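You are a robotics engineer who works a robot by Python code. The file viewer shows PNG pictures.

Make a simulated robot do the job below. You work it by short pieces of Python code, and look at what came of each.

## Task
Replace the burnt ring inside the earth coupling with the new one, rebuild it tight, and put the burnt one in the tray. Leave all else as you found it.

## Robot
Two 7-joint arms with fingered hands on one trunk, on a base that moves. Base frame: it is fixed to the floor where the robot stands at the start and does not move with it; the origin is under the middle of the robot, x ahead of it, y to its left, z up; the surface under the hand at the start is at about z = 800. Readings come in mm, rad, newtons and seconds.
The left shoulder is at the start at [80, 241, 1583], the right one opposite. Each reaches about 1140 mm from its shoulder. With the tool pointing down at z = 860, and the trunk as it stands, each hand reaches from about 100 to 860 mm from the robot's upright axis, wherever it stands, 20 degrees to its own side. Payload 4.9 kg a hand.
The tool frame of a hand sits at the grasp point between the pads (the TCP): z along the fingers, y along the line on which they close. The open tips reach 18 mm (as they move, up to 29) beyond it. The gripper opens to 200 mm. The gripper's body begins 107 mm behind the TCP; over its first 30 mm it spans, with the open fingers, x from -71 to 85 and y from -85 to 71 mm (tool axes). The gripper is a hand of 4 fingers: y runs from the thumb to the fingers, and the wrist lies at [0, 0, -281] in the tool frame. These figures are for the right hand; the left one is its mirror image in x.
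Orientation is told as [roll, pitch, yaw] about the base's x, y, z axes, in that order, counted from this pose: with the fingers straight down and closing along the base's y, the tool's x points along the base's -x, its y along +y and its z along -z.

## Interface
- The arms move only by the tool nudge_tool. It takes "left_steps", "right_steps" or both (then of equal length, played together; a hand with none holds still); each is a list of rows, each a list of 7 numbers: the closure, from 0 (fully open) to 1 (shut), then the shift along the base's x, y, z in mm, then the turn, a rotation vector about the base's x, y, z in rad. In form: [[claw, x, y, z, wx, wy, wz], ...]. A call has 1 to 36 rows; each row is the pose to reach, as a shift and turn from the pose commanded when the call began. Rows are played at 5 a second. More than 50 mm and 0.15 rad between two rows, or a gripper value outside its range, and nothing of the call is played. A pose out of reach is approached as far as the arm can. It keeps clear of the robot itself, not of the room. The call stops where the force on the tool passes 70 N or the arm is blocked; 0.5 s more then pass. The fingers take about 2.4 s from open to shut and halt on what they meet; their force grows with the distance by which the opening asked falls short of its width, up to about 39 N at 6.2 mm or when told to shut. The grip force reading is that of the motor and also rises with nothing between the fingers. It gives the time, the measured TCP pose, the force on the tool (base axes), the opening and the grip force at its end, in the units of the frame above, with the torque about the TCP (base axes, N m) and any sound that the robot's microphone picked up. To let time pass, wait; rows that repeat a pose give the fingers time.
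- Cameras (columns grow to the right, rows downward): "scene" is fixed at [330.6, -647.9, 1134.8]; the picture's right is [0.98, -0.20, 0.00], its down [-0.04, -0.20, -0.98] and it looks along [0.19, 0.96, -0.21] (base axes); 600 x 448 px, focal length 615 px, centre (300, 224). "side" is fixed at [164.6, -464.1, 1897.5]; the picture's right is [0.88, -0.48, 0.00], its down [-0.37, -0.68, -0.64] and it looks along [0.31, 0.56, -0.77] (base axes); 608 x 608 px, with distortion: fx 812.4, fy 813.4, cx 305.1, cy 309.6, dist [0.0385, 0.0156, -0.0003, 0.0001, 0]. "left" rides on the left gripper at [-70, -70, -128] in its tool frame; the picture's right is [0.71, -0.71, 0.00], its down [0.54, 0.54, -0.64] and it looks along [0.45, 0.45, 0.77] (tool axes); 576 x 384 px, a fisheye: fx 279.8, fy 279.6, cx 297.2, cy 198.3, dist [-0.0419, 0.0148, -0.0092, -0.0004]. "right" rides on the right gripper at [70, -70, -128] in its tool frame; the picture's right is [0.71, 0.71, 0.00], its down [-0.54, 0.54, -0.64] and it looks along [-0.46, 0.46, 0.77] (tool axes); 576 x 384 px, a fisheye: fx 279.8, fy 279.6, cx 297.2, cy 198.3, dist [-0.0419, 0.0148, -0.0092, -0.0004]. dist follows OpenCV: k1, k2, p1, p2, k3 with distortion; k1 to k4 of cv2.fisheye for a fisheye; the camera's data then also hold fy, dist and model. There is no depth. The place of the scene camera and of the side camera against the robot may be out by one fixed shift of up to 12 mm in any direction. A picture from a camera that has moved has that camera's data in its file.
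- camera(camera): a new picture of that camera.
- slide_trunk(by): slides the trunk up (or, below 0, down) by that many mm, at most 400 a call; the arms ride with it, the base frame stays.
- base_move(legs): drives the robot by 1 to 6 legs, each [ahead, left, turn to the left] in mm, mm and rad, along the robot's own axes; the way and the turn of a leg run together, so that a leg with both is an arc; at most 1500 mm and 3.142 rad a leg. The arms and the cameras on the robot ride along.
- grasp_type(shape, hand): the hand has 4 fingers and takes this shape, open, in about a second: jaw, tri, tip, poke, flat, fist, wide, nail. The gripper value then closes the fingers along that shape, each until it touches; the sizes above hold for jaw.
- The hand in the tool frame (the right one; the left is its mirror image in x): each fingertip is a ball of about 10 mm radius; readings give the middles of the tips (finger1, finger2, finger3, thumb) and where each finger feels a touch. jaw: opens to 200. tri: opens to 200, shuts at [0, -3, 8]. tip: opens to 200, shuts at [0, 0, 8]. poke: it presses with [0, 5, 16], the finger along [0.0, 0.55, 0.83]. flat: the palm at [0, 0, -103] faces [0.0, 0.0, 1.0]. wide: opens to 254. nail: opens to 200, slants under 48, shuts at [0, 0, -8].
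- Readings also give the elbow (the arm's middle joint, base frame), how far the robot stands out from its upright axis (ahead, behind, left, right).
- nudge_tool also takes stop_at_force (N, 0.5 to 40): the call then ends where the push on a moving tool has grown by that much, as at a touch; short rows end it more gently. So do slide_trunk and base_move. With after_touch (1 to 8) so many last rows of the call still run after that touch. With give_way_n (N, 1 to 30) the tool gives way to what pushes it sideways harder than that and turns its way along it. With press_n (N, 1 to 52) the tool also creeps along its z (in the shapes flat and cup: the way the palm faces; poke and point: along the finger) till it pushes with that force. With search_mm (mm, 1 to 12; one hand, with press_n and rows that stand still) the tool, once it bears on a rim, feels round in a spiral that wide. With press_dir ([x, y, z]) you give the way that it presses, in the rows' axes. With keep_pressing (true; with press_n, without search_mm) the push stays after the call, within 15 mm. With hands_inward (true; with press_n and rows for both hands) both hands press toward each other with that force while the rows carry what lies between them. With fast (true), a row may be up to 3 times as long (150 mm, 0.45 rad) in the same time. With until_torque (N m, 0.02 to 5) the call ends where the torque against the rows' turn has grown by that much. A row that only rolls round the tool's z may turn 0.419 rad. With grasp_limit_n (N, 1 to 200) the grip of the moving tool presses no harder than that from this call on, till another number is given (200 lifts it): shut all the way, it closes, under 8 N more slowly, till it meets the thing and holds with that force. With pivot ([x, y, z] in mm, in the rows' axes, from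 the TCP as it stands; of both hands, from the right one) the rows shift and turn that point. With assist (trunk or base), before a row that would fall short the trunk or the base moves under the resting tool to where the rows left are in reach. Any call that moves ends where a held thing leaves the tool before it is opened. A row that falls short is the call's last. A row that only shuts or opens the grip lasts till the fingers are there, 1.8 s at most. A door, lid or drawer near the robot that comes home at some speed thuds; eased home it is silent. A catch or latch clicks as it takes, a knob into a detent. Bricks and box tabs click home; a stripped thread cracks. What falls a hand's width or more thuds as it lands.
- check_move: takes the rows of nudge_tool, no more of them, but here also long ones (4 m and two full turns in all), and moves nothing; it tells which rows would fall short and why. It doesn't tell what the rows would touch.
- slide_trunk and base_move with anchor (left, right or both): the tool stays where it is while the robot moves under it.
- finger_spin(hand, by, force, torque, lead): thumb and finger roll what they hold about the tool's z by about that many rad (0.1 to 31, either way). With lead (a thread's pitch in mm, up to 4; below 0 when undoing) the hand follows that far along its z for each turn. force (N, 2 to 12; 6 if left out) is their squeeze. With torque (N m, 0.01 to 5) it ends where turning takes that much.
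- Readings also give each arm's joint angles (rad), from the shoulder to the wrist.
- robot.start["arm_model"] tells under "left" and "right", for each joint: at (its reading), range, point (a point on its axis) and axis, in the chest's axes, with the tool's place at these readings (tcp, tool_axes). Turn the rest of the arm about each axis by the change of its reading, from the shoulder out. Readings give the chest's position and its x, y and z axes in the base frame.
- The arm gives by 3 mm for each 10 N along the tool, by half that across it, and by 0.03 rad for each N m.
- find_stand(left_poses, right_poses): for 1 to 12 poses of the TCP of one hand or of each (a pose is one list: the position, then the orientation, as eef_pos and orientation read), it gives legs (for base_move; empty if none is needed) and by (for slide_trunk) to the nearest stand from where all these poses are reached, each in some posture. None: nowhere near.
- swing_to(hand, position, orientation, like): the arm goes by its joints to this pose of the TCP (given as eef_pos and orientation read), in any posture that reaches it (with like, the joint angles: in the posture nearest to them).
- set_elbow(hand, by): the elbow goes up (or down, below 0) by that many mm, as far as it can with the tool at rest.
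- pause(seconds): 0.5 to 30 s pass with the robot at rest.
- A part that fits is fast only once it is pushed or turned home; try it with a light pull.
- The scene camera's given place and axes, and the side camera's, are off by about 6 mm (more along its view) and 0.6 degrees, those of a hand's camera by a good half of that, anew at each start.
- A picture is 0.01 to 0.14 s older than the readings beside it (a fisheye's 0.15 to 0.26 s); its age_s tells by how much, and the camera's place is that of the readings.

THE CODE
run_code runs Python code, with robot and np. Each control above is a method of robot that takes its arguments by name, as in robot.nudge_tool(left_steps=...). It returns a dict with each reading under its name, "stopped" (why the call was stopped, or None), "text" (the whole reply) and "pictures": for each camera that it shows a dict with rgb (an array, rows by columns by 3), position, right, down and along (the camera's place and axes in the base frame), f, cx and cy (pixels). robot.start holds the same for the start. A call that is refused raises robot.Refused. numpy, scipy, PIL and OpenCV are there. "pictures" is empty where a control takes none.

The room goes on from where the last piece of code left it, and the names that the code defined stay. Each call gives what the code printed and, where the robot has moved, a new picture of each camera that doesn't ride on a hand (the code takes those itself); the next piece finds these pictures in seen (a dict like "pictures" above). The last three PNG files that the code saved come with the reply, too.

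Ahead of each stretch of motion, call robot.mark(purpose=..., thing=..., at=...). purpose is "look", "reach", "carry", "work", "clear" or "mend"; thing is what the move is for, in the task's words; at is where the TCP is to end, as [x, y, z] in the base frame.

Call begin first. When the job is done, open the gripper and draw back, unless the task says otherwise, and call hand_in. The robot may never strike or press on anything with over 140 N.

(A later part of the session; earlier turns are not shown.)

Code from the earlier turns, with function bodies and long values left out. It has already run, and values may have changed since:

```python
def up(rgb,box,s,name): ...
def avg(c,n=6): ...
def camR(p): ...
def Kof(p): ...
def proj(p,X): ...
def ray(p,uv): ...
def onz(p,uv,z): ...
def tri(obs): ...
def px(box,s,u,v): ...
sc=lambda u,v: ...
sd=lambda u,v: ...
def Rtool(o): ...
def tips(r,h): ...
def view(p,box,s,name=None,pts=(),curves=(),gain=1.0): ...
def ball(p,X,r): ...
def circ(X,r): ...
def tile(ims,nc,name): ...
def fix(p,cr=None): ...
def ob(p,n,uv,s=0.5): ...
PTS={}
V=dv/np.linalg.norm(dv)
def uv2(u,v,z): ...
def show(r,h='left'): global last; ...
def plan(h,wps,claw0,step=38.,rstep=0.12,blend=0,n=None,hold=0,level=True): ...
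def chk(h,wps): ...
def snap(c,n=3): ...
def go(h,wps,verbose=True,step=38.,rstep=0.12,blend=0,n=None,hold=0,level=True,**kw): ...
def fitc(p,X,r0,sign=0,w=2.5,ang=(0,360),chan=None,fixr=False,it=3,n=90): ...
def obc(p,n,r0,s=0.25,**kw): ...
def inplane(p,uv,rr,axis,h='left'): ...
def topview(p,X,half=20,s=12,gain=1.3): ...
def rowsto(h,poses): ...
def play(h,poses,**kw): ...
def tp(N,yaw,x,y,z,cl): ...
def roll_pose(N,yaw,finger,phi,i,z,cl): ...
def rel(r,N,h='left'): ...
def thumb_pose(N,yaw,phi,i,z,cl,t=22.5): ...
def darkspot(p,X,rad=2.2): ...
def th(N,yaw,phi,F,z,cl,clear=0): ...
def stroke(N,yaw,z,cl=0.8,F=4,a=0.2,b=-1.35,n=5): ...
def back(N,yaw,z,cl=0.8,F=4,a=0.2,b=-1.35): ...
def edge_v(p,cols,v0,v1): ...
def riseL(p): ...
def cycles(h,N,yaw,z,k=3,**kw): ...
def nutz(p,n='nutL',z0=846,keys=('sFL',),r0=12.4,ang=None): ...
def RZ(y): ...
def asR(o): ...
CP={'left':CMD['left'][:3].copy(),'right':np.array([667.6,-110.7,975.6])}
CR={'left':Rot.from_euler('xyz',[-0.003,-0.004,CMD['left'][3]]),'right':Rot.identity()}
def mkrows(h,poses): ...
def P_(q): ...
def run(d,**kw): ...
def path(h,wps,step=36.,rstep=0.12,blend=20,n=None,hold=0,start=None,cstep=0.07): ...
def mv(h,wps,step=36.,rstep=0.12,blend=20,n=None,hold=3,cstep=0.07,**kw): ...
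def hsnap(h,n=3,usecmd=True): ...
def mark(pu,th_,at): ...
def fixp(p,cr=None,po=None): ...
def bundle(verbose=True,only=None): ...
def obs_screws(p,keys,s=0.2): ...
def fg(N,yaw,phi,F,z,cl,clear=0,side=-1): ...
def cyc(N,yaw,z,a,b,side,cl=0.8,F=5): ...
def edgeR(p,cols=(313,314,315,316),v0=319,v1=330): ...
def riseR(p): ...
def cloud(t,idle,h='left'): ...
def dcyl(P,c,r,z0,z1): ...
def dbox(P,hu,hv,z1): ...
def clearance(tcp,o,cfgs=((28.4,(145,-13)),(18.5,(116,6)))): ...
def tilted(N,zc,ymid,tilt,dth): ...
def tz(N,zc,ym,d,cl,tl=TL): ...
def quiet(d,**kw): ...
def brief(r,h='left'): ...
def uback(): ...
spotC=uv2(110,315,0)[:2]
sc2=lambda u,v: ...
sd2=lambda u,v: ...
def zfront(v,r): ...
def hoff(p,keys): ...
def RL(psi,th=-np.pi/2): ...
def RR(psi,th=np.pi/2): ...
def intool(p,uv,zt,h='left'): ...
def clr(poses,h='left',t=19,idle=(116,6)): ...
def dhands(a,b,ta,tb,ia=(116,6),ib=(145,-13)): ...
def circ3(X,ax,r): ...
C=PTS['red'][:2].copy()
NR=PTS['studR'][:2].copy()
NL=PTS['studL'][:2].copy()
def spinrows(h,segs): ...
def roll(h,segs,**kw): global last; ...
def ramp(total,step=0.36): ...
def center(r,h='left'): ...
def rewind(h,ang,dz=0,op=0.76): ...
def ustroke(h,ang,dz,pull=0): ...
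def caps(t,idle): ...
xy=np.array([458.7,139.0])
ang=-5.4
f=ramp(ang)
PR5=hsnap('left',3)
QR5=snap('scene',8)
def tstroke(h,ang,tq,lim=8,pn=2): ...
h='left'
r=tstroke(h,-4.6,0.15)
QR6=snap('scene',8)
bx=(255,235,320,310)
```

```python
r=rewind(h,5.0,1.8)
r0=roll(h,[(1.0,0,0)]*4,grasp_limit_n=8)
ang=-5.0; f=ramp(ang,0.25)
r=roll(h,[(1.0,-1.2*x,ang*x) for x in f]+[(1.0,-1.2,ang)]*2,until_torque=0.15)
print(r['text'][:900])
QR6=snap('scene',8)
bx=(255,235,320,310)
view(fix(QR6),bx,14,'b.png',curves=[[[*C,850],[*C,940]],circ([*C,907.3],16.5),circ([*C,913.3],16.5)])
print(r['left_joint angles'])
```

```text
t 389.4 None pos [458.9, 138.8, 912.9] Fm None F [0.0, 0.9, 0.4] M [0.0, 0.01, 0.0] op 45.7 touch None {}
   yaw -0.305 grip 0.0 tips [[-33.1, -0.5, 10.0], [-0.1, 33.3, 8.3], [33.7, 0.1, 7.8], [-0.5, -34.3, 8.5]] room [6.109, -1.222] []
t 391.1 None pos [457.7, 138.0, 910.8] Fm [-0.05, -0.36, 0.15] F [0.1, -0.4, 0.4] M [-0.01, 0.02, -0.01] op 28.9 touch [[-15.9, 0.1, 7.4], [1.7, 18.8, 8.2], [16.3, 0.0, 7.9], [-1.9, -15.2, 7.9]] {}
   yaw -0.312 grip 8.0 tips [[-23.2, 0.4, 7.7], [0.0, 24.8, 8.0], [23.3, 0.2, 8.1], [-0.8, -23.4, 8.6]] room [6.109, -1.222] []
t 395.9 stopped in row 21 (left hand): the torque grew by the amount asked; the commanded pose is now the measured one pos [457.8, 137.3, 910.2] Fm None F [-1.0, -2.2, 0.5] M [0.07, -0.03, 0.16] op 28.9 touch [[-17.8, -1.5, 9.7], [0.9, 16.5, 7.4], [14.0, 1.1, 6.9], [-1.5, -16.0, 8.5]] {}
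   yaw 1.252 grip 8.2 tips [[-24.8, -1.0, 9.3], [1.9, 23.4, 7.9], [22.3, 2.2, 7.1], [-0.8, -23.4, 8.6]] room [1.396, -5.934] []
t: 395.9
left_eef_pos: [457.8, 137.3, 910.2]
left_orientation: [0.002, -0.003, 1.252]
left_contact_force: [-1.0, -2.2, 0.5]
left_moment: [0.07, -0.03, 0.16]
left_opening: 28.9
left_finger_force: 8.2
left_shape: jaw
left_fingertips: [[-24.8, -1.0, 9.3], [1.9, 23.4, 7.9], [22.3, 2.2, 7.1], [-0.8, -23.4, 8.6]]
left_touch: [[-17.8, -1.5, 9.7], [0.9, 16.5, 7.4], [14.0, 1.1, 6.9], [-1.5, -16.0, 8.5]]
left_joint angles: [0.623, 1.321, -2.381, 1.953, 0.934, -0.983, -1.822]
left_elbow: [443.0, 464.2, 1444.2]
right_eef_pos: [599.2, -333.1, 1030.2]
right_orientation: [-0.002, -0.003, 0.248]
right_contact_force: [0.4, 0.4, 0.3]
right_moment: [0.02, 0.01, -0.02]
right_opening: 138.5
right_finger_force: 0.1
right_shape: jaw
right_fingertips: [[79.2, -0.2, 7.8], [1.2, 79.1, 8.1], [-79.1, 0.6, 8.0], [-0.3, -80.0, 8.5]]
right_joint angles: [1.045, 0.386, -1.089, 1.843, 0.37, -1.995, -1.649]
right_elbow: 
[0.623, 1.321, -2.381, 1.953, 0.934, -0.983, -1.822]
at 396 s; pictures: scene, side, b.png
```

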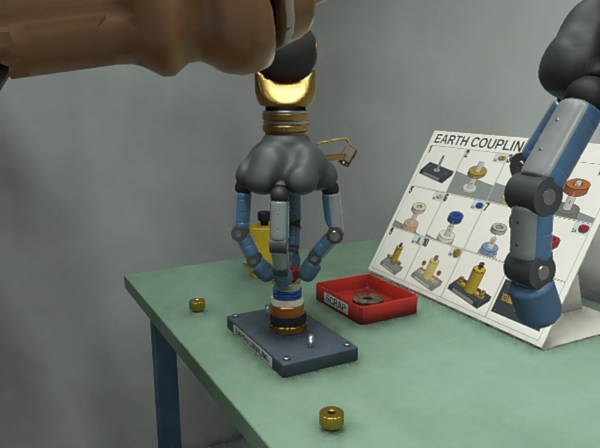

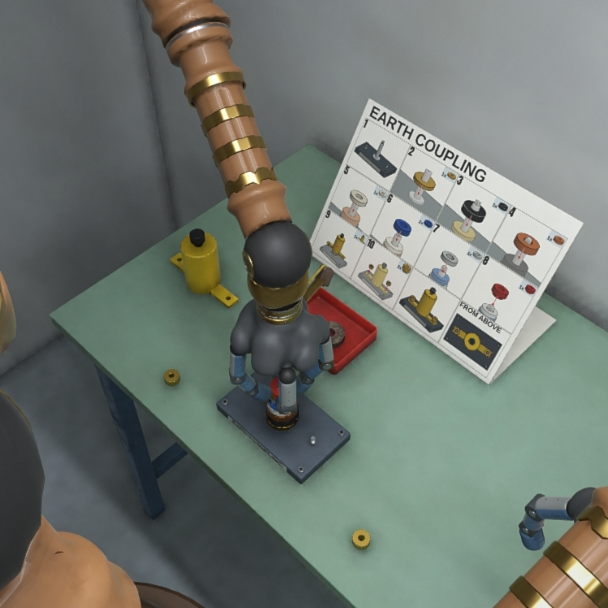

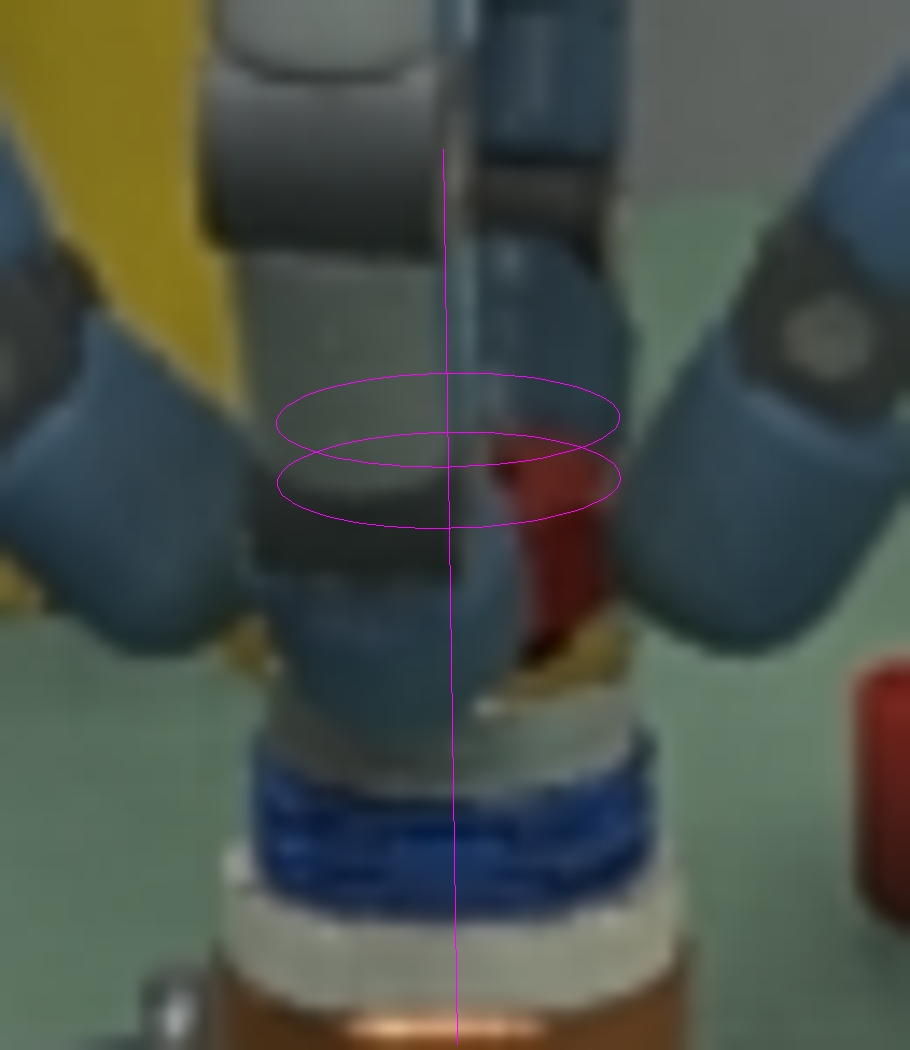

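```python
PA_=hsnap('left',4)
r=roll(h,[(1.0,0,0)]+[(1.0,0,-0.05*i) for i in range(1,11)]+[(1.0,0,-0.5)]*2,until_torque=0.14,grasp_limit_n=14)
PB_=hsnap('left',4)
bx=(250,135,340,215)
tile([view(fix(PA_),bx,9,gain=1.4),view(fix(PB_),bx,9,gain=1.4)],2,'a.png')
```

```text
t 398.5 stopped in row 8 (left hand): the torque grew by the amount asked; the commanded pose is now the measured one pos [459.1, 139.4, 911.1] Fm None F [-0.4, 0.8, 0.1] M [-0.06, 0.04, 0.32] op 29.0 touch [[-16.0, 0.2, 8.3], [-3.3, 16.7, 7.2], [17.4, -1.3, 8.5], [0.1, -15.6, 7.8]] {}
   yaw 0.964 grip 14.1 tips [[-22.3, 2.2, 8.2], [-2.4, 23.8, 7.2], [23.9, -2.4, 7.8], [-0.8, -23.4, 8.6]] room [1.047, -6.283] []
at 399 s; pictures: scene, side, a.png
```

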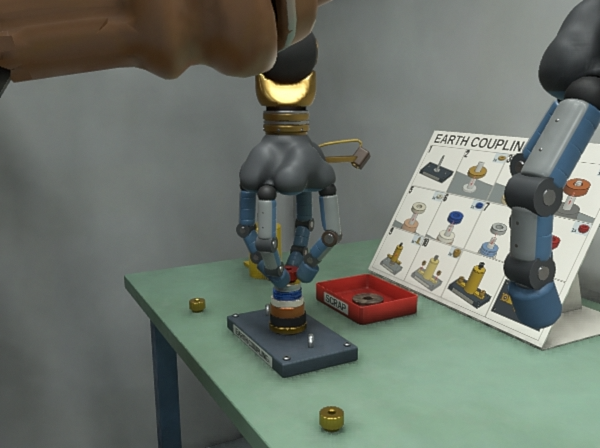

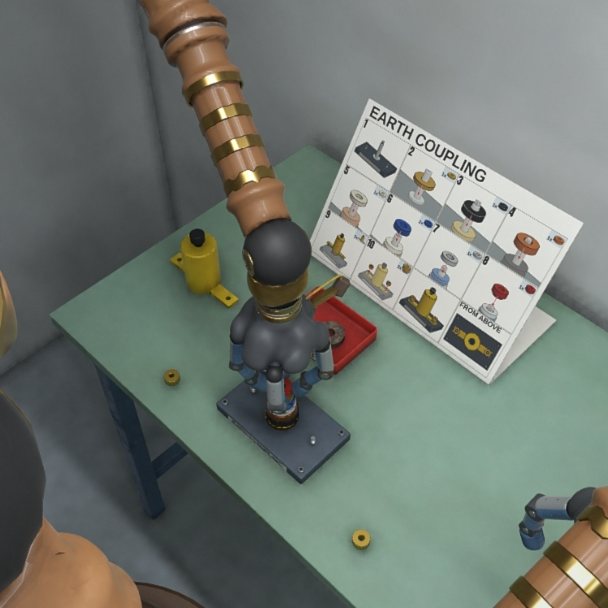

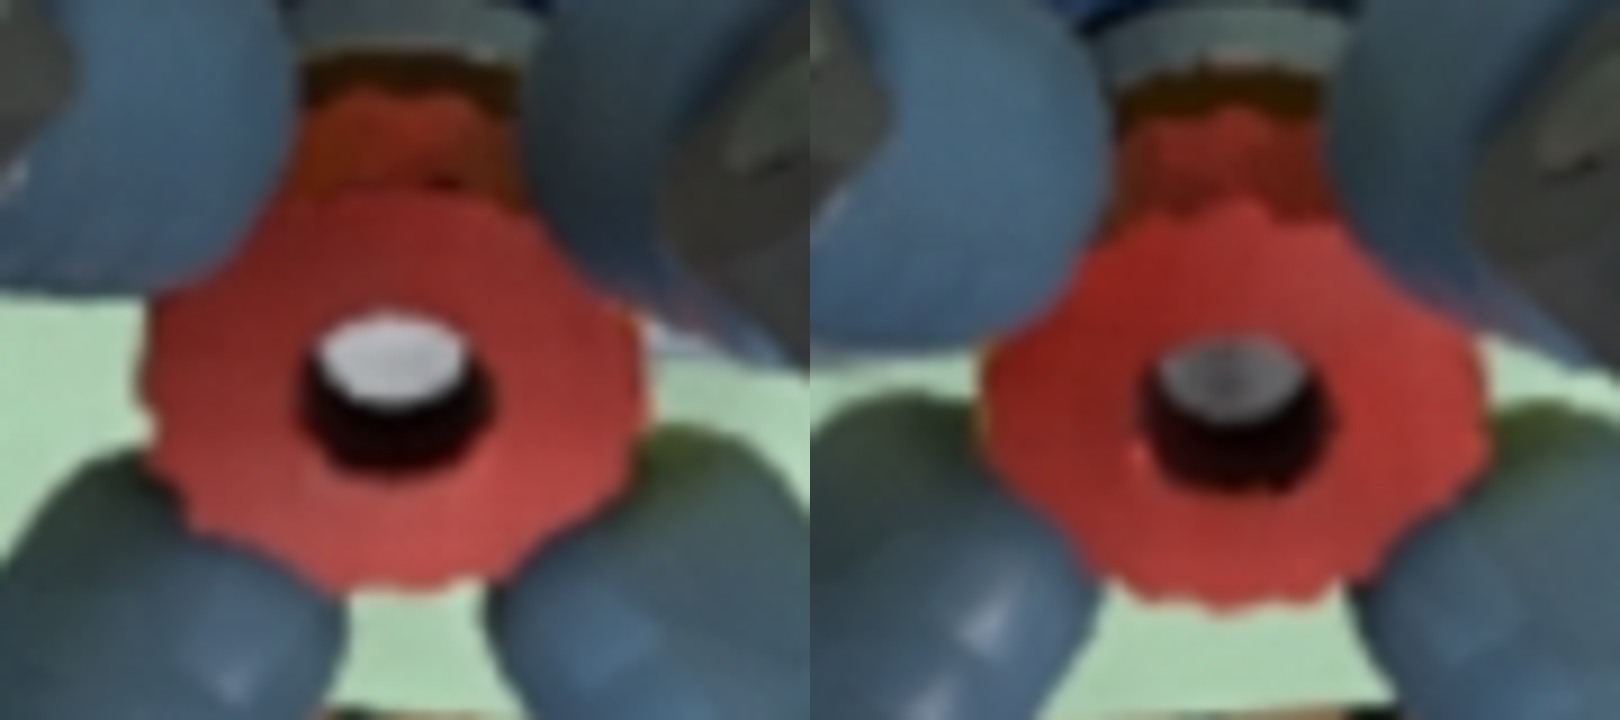

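```python
h='left'
print(CP[h],CR[h].as_euler('xyz'),spotC)
CP[h]=np.array([458.6,138.9,910.8])
yc0=CR[h].as_euler('xyz')[2]
YC=yc0+2.0   # same as -3.3
sc=np.array(spotC[:2],float)
p0=CP[h].copy()
psA=[(p0,yc0+0.06,0.74),(p0,yc0+0.06,0.74),(p0+[0,0,2],yc0+0.06,0.74)]
st=(p0+[0,0,2],RZ(yc0+0.06),0.74)
psB=path(h,[(np.r_[p0[:2],950],yc0+0.2,0.74),(np.array([462,220,968.]),yc0+0.6,0.74),(np.r_[sc+[-3,-55],968],YC-0.2,0.74),(np.r_[sc,964],YC,0.74),(np.r_[sc,944],YC,0.74)],step=34,rstep=0.135,blend=30,start=st,hold=3)
ps=psA+psB
print(len(ps)); print(robot.check_move(left_steps=mkrows('left',[P_(p) for p in ps]))['text'])
print(np.array([p[0] for p in ps]).round(0))
print(clr(ps[6:-8],'left',36,None))
```

```text
[458.7 139.  911.1] [0.   0.   0.96] [474.63 472.22]
24
every row is in reach
left fingertips at the last pose, as now bent (base frame): [[453.0, 475.0, 936.0], [468.0, 450.0, 937.0], [499.0, 471.0, 936.0], [479.0, 495.0, 936.0]]
[[459. 139. 911.]
 [459. 139. 911.]
 [459. 139. 913.]
 [459. 139. 921.]
 [459. 141. 943.]
 [460. 161. 955.]
 [461. 187. 961.]
 [462. 213. 966.]
 [463. 235. 968.]
 [464. 256. 968.]
 [465. 277. 968.]
 [466. 298. 968.]
 [467. 319. 968.]
 [468. 340. 968.]
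 [469. 361. 968.]
 [470. 382. 968.]
 [471. 403. 968.]
 [472. 429. 967.]
 [474. 460. 964.]
 [475. 471. 951.]
 [475. 472. 944.]
 [475. 472. 944.]
 [475. 472. 944.]
 [475. 472. 944.]]
[ 33.17  38.98 121.17 141.17 220.04]
at 399 s; pictures: scene, side
```

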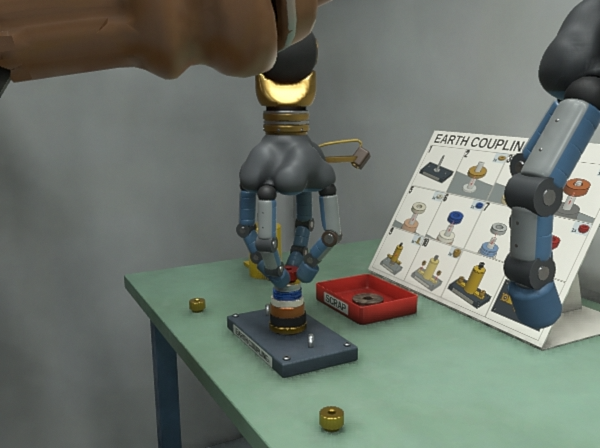

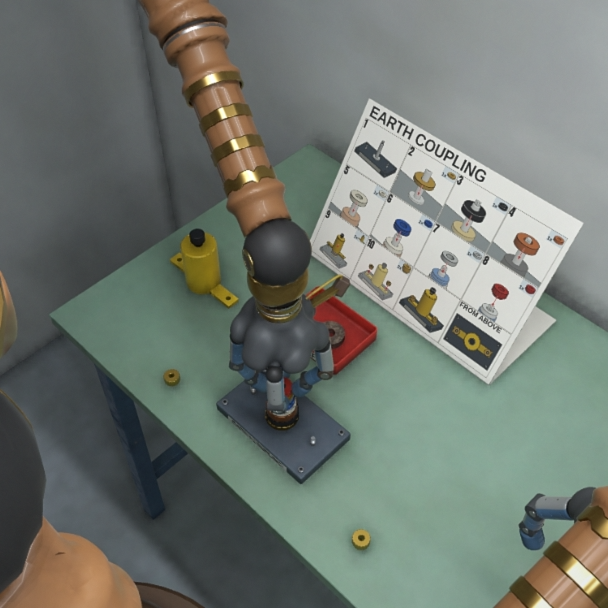

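```python
psA=[(p0,yc0,0.74),(p0+[0,0,1],yc0,0.74)]
st=(p0+[0,0,1],RZ(yc0),0.74)
psB=path(h,[(np.r_[p0[:2],950],yc0+0.15,0.74),(np.array([462,220,968.]),yc0+0.6,0.74),(np.r_[sc+[-3,-55],968],YC-0.2,0.74),(np.r_[sc,964],YC,0.74),(np.r_[sc,944],YC,0.74)],step=34,rstep=0.135,blend=30,start=st,hold=3)
mark('reach','cover',[*sc,918])
r=run({'left':psA+psB})
PC=hsnap('left',4); QC=snap('scene',8); SC=snap('side',6)
view(fix(PC),(0,0,576,384),2,'a.png',curves=[circ([*sc,920.4],12),circ([*sc,894.5],30.5),circ([*(sc+66*V),807.3],5),circ([*(sc-66*V),807.3],5)])
bx=(240,195,320,345)
view(fix(QC),bx,8,'b.png',curves=[circ([*C,907.3],16.5),circ([*sc,920.4],12),circ([*sc,894.5],30.5),circ([*(sc-66*V),807.3],5)])
bx=(150,200,260,320)
view(fix(SC),bx,8,'c.png',curves=[circ([*sc,920.4],12),circ([*sc,894.5],30.5),circ([*(sc+66*V),807.3],5),circ([*(sc-66*V),807.3],5)])
```

```text
t 404.9 stopped None
 pos [474.0, 473.0, 944.7] ori [0.004, -0.007, 2.954] F [0.2, 1.0, 1.0] M [-0.01, -0.01, 0.02]
 open 53.4 grip 0.0 tips [[-36.4, 0.7, 7.7], [0.0, 35.1, 7.4], [35.8, 0.1, 8.1], [-0.1, -35.7, 7.7]]
   left_mean force : [-0.04, 0.04, -0.1]
   right_mean force : [0.06, 0.16, 0.01]
   left joints allow a turn about the tool's z of : [2.094, -4.712]
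 cmd [474.63 472.22 944.  ] [0.   0.   2.96] err [-0.63  0.78  0.7 ] j [1.438, 1.304, -2.213, 1.871, 1.072, -1.08, -1.108]
at 405 s; pictures: scene, side, a.png, b.png, c.png
```

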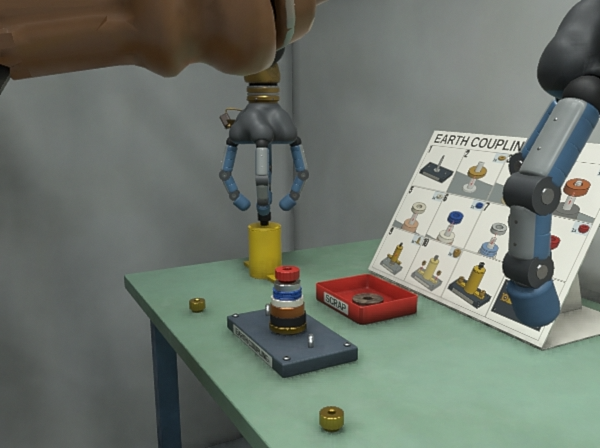

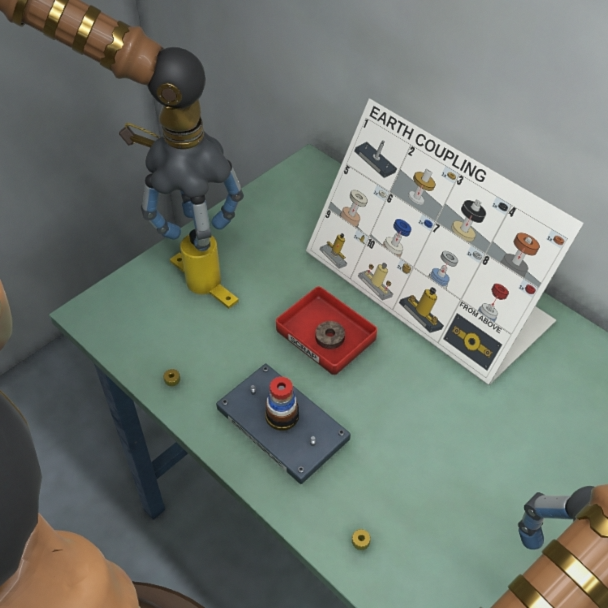

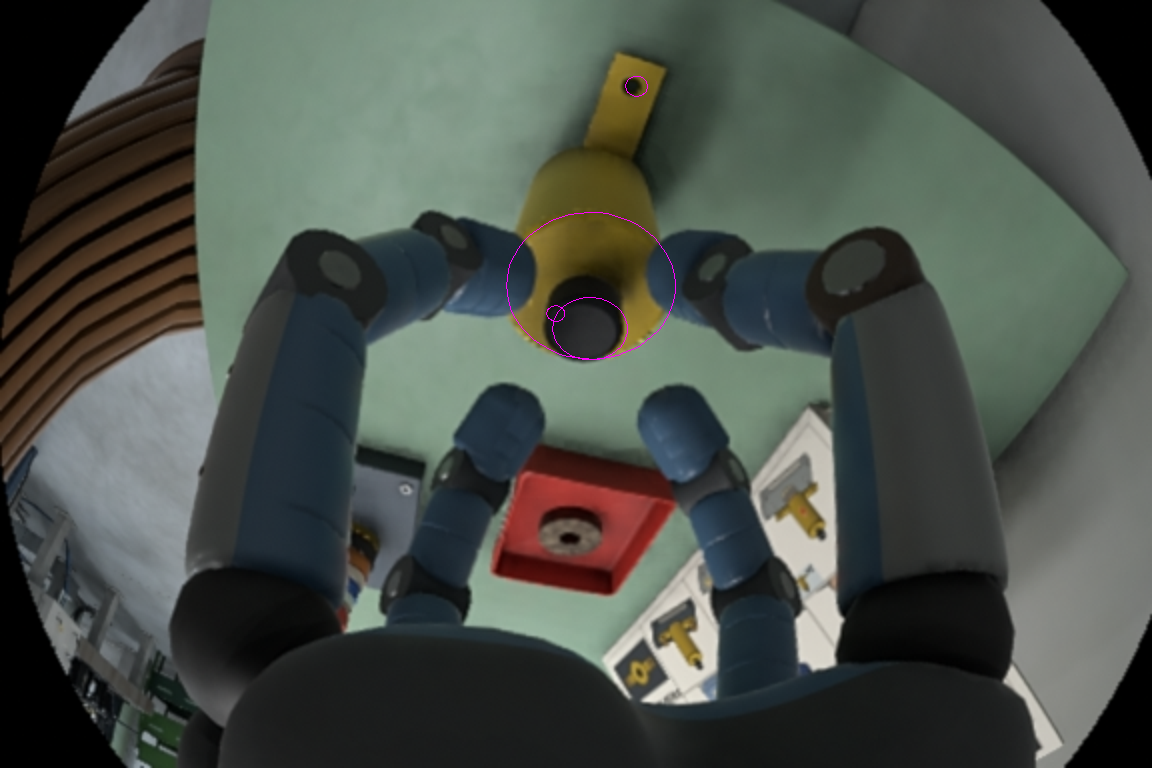

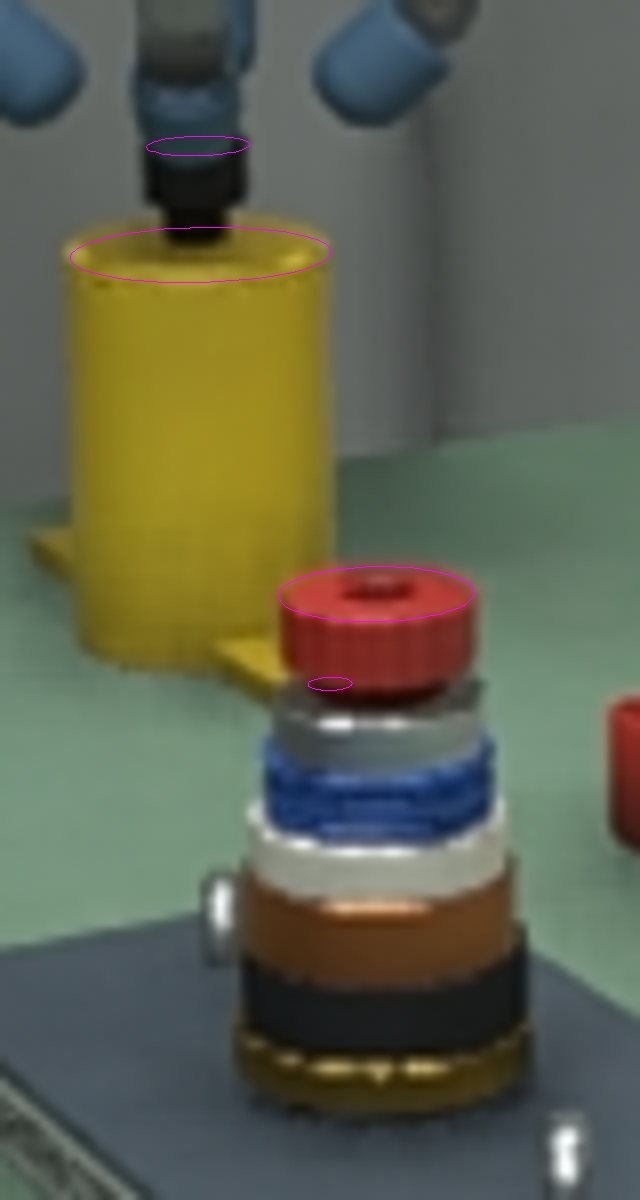

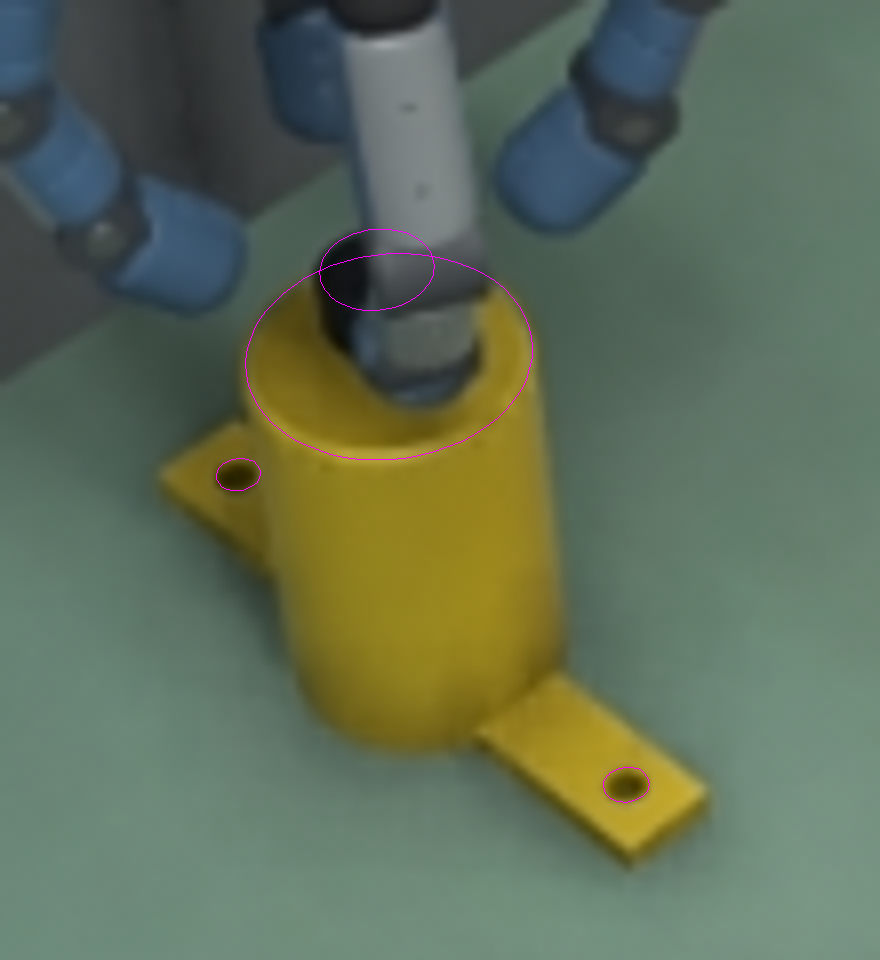

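```python
h='left'
g=np.array([473.8,471.7])
ps=[(np.r_[g,z],YC,c) for z,c in ((939,0.75),(930,0.77),(923,0.79),(920,0.80),(919.5,0.80))]
r=quiet({'left':ps+[(np.r_[g,919.5],YC,1.0)]*7},grasp_limit_n=5)
brief(r); print(r['left_fingertips'],center(r,'left'))
PC2=hsnap('left',3); QC2=snap('scene',6)
view(fix(PC2),(200,20,400,250),5,'a.png',gain=1.4,curves=[circ([*g,920.4],12),circ([*(g+66*V),807.3],5)])
bx=(235,190,300,285)
view(fix(QC2),bx,10,'b.png')
```

```text
t 408.5 None pos [473.4, 471.1, 920.4] Fm [-0.28, 0.44, 0.0] F [0.0, 0.9, -0.2] M [0.02, 0.01, -0.01] op 20.6 touch [[-12.7, -0.4, 9.0], [0.1, 13.7, 7.7], [11.4, -0.3, 8.5], [0.1, -11.6, 8.0]] {}
[[-20.9, 0.2, 9.8], [0.6, 22.7, 7.9], [19.8, -0.5, 8.3], [-0.6, -19.9, 8.5]] [-0.55  1.4 ]
at 409 s; pictures: scene, side, a.png, b.png
```

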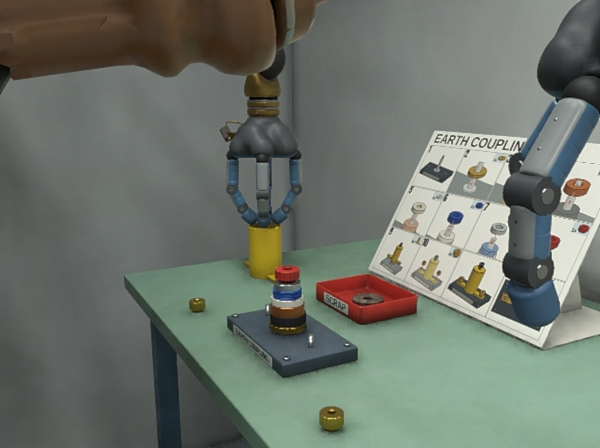

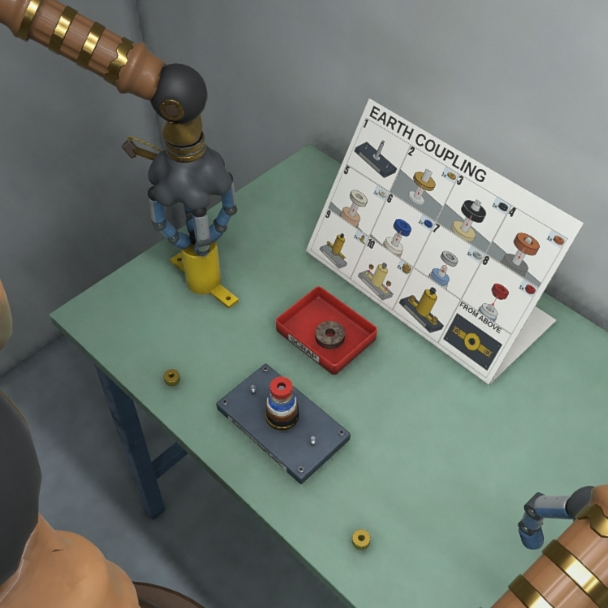

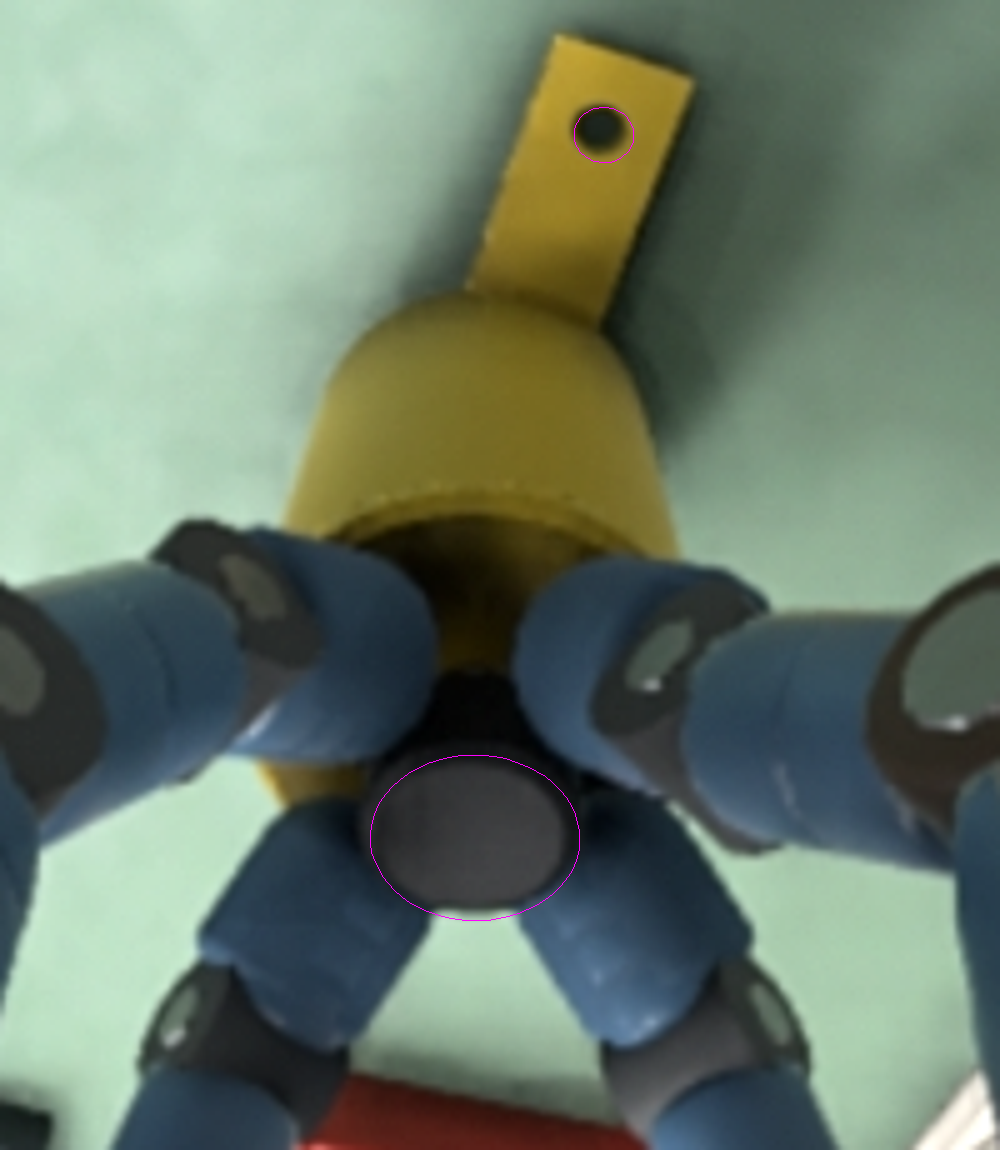

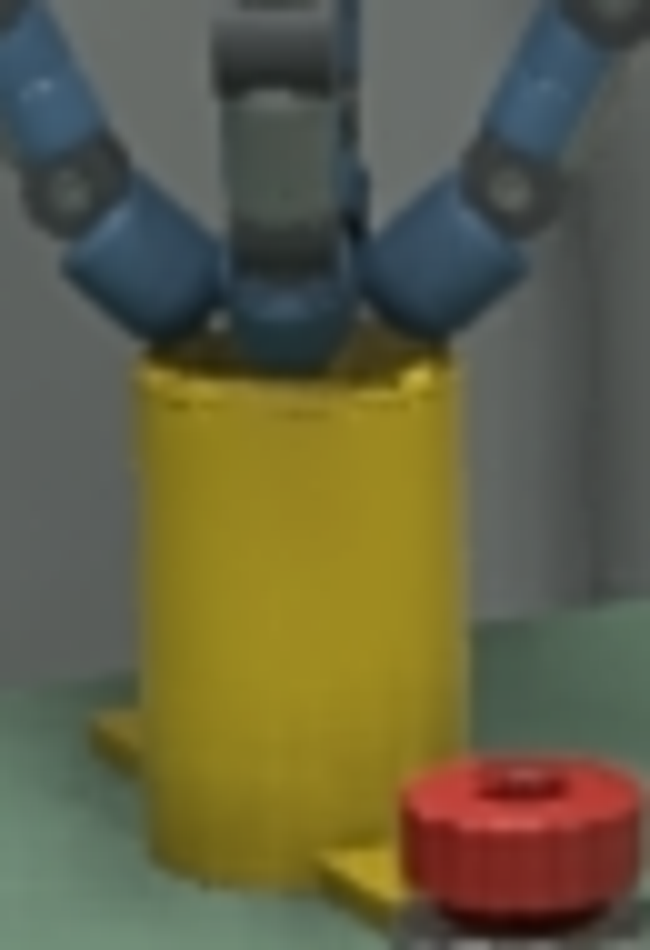

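```python
h='left'
xy=np.array([458.8,139.2])
tg=np.r_[xy,1034.]
mark('carry','cover',[*xy,939.5])
ps=[(np.r_[g,919.5],YC,1.0),(np.r_[g,919.5],YC,1.0),(np.r_[g,922],YC,1.0),(np.r_[g,929],YC,1.0)]
ps+=path(h,[(np.r_[g,958],YC,1.0),(np.array([468,385,1010.]),YC,1.0),(np.array([464,285,1046.]),YC,1.0),(np.r_[xy,1046],YC,1.0),(tg,YC,1.0)],step=26,blend=25,hold=4,start=(np.r_[g,929],RZ(YC),1.0))
print(len(ps)); t=robot.check_move(left_steps=mkrows('left',[P_(p) for p in ps]))['text']; print(t)
assert t.startswith('every')
r=run({'left':ps},grasp_limit_n=16)
print(center(r,'left'))
PC3=hsnap('left',4); QC3=snap('scene',8); SC3=snap('side',8)
zb=1034-119.5
cv=[circ([*C,zb],30.5),circ([*C,zb+95],30.5),circ([*NL,zb+7.3],5),circ([*NR,zb+7.3],5)]
view(fix(PC3),(200,0,400,250),4,'a.png',gain=1.2,curves=cv,pts=[PTS[k] for k in ('sFL','sFR','sNL','sNR')]+[[*NL,836.7]])
view(fix(QC3),(230,160,350,370),5,'b.png',curves=cv)
view(fix(SC3),(215,270,350,490),5,'c.png',curves=cv)
```

```text
26
every row is in reach
left fingertips at the last pose, as now bent (base frame): [[438.0, 143.0, 1025.0], [455.0, 118.0, 1026.0], [479.0, 136.0, 1026.0], [463.0, 159.0, 1026.0]]
t 414.6 stopped None
 pos [459.1, 139.7, 1032.9] ori [0.007, -0.001, 2.952] F [-0.8, 0.4, -2.3] M [0.0, -0.01, -0.01]
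 open 21.2 grip 16.4 tips [[-19.8, 0.2, 8.2], [-0.5, 19.9, 8.0], [18.0, -0.9, 8.4], [-0.1, -18.8, 8.2]]
   left_mean force : [0.07, 0.03, -2.7]
   left_touch : [[-13.6, 0.0, 7.2], [-0.5, 14.3, 8.5], [13.5, 0.4, 7.7], [0.0, -11.6, 8.0]]
   right_mean force : [0.1, -0.1, 0.01]
   left joints allow a turn about the tool's z of : [3.142, -3.84]
 cmd [ 458.8  139.2 1034. ] [0.   0.   2.96] err [ 0.3  0.5 -1.1] j [0.934, 1.124, -2.032, 2.185, 0.946, -1.485, -0.377]
[-0.9   0.55]
at 415 s; pictures: scene, side, a.png, b.png, c.png
```

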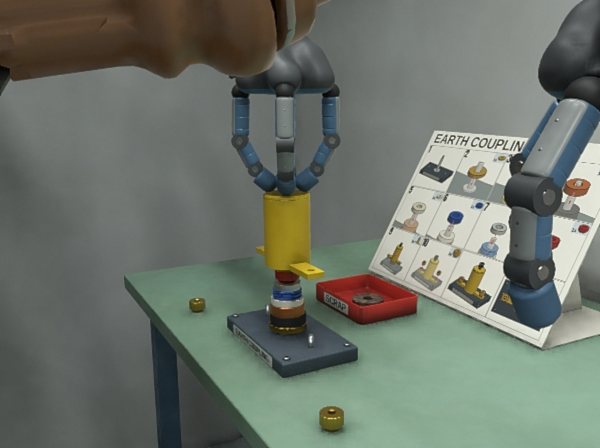

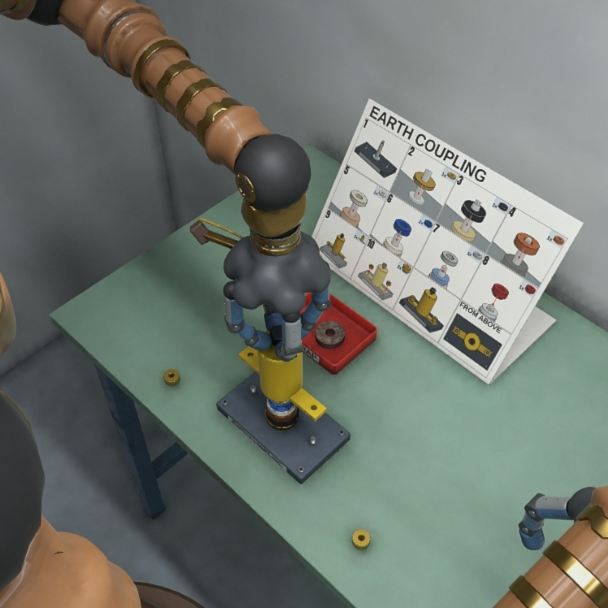

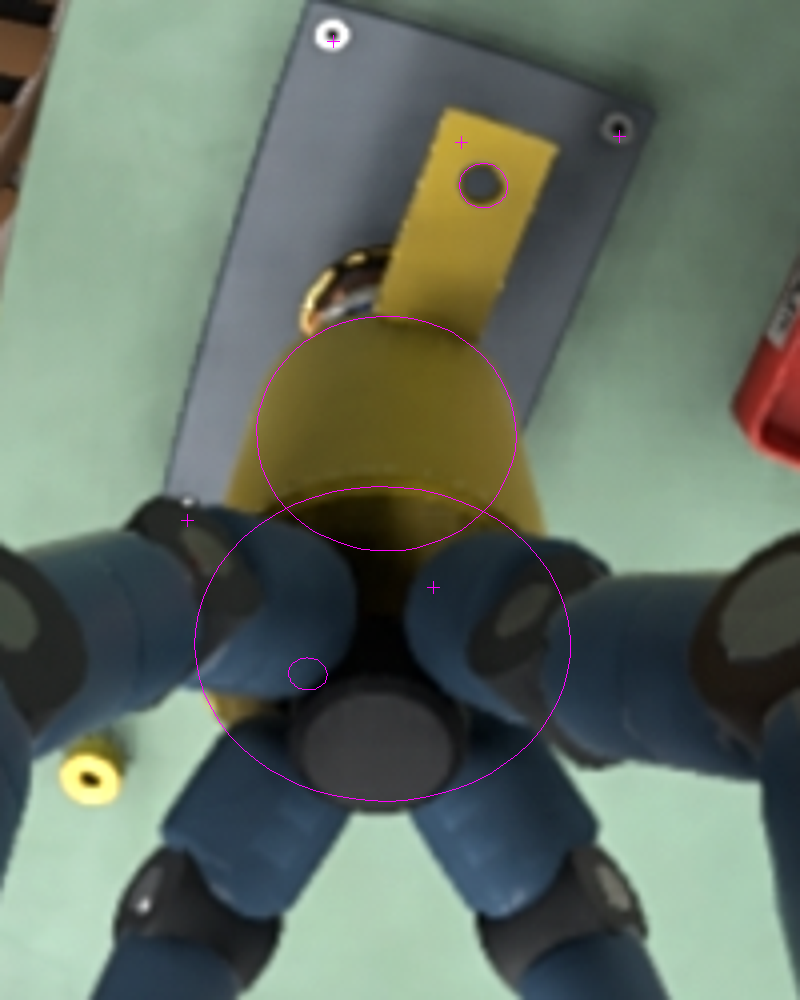

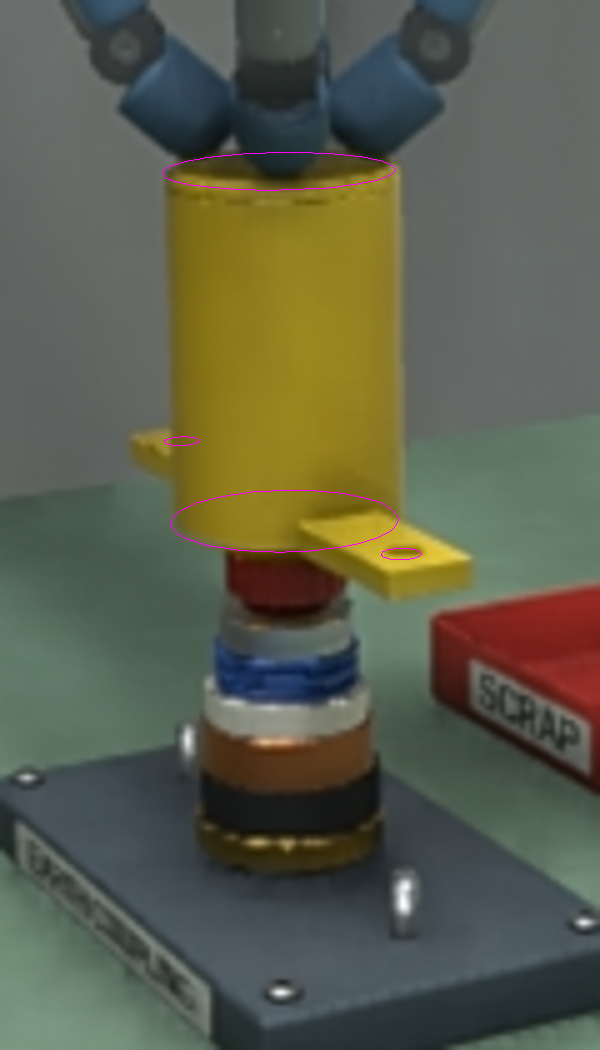

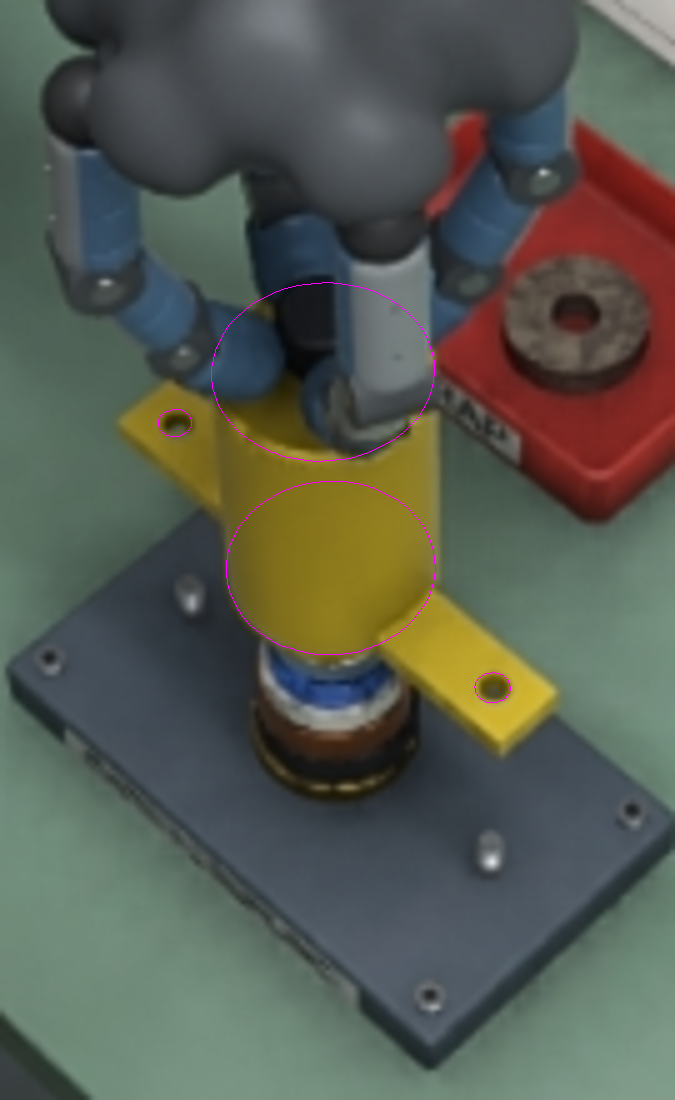

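```python
h='left'
xy=np.array([458.6,139.0])
ps=[(np.r_[xy,z],YC,1.0) for z in list(np.linspace(1029,964,14))+[960,956,952,948,944.5,941.5,939.5,938,937,937,937]]
r=run({'left':ps},stop_at_force=6)
PC4=hsnap('left',4); QC4=snap('scene',8); SC4=snap('side',8)
zb=820
cv=[circ([*C,zb],30.5),circ([*C,zb+94.5],30.5),circ([*NL,zb+7.3],5),circ([*NR,zb+7.3],5)]
view(fix(PC4),(240,0,400,130),6,'a.png',gain=1.2,curves=cv)
view(fix(QC4),(230,240,350,370),8,'b.png',curves=cv)
view(fix(SC4),(215,330,350,490),6,'c.png',curves=cv)
```

```text
t 420.1 stopped stopped in row 25 (left hand): the force on the tool changed by as much as was asked; the commanded pose now lies on the row's line, as far along as the tool got
 pos [459.5, 139.1, 938.4] ori [0.007, -0.003, 2.952] F [-0.2, 0.1, 0.7] M [-0.01, 0.03, 0.0]
 open 21.2 grip 15.7 tips [[-19.8, 0.2, 8.2], [-0.5, 19.9, 8.0], [18.0, -0.9, 8.4], [-0.1, -18.8, 8.2]]
   left_mean force : [0.31, -0.63, 3.04]
   left_touch : [[-13.3, -0.6, 8.0], [-0.2, 13.3, 8.6], [13.2, -0.2, 8.1], [0.4, -11.9, 8.3]]
   right_mean force : [0.01, 0.14, -0.52]
   left joints allow a turn about the tool's z of : [3.142, -4.189]
   stopped in row 25 (left hand) : the force on the tool changed by as much as was asked; the commanded pose now lies on the row's line, as far along as the tool got
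 cmd [458.6  139.   938.41] [0.   0.   2.96] err [ 0.9   0.1  -0.01] j [0.932, 1.037, -2.154, 2.014, 0.827, -1.354, -0.431]
at 420 s; pictures: scene, side, a.png, b.png, c.png
```

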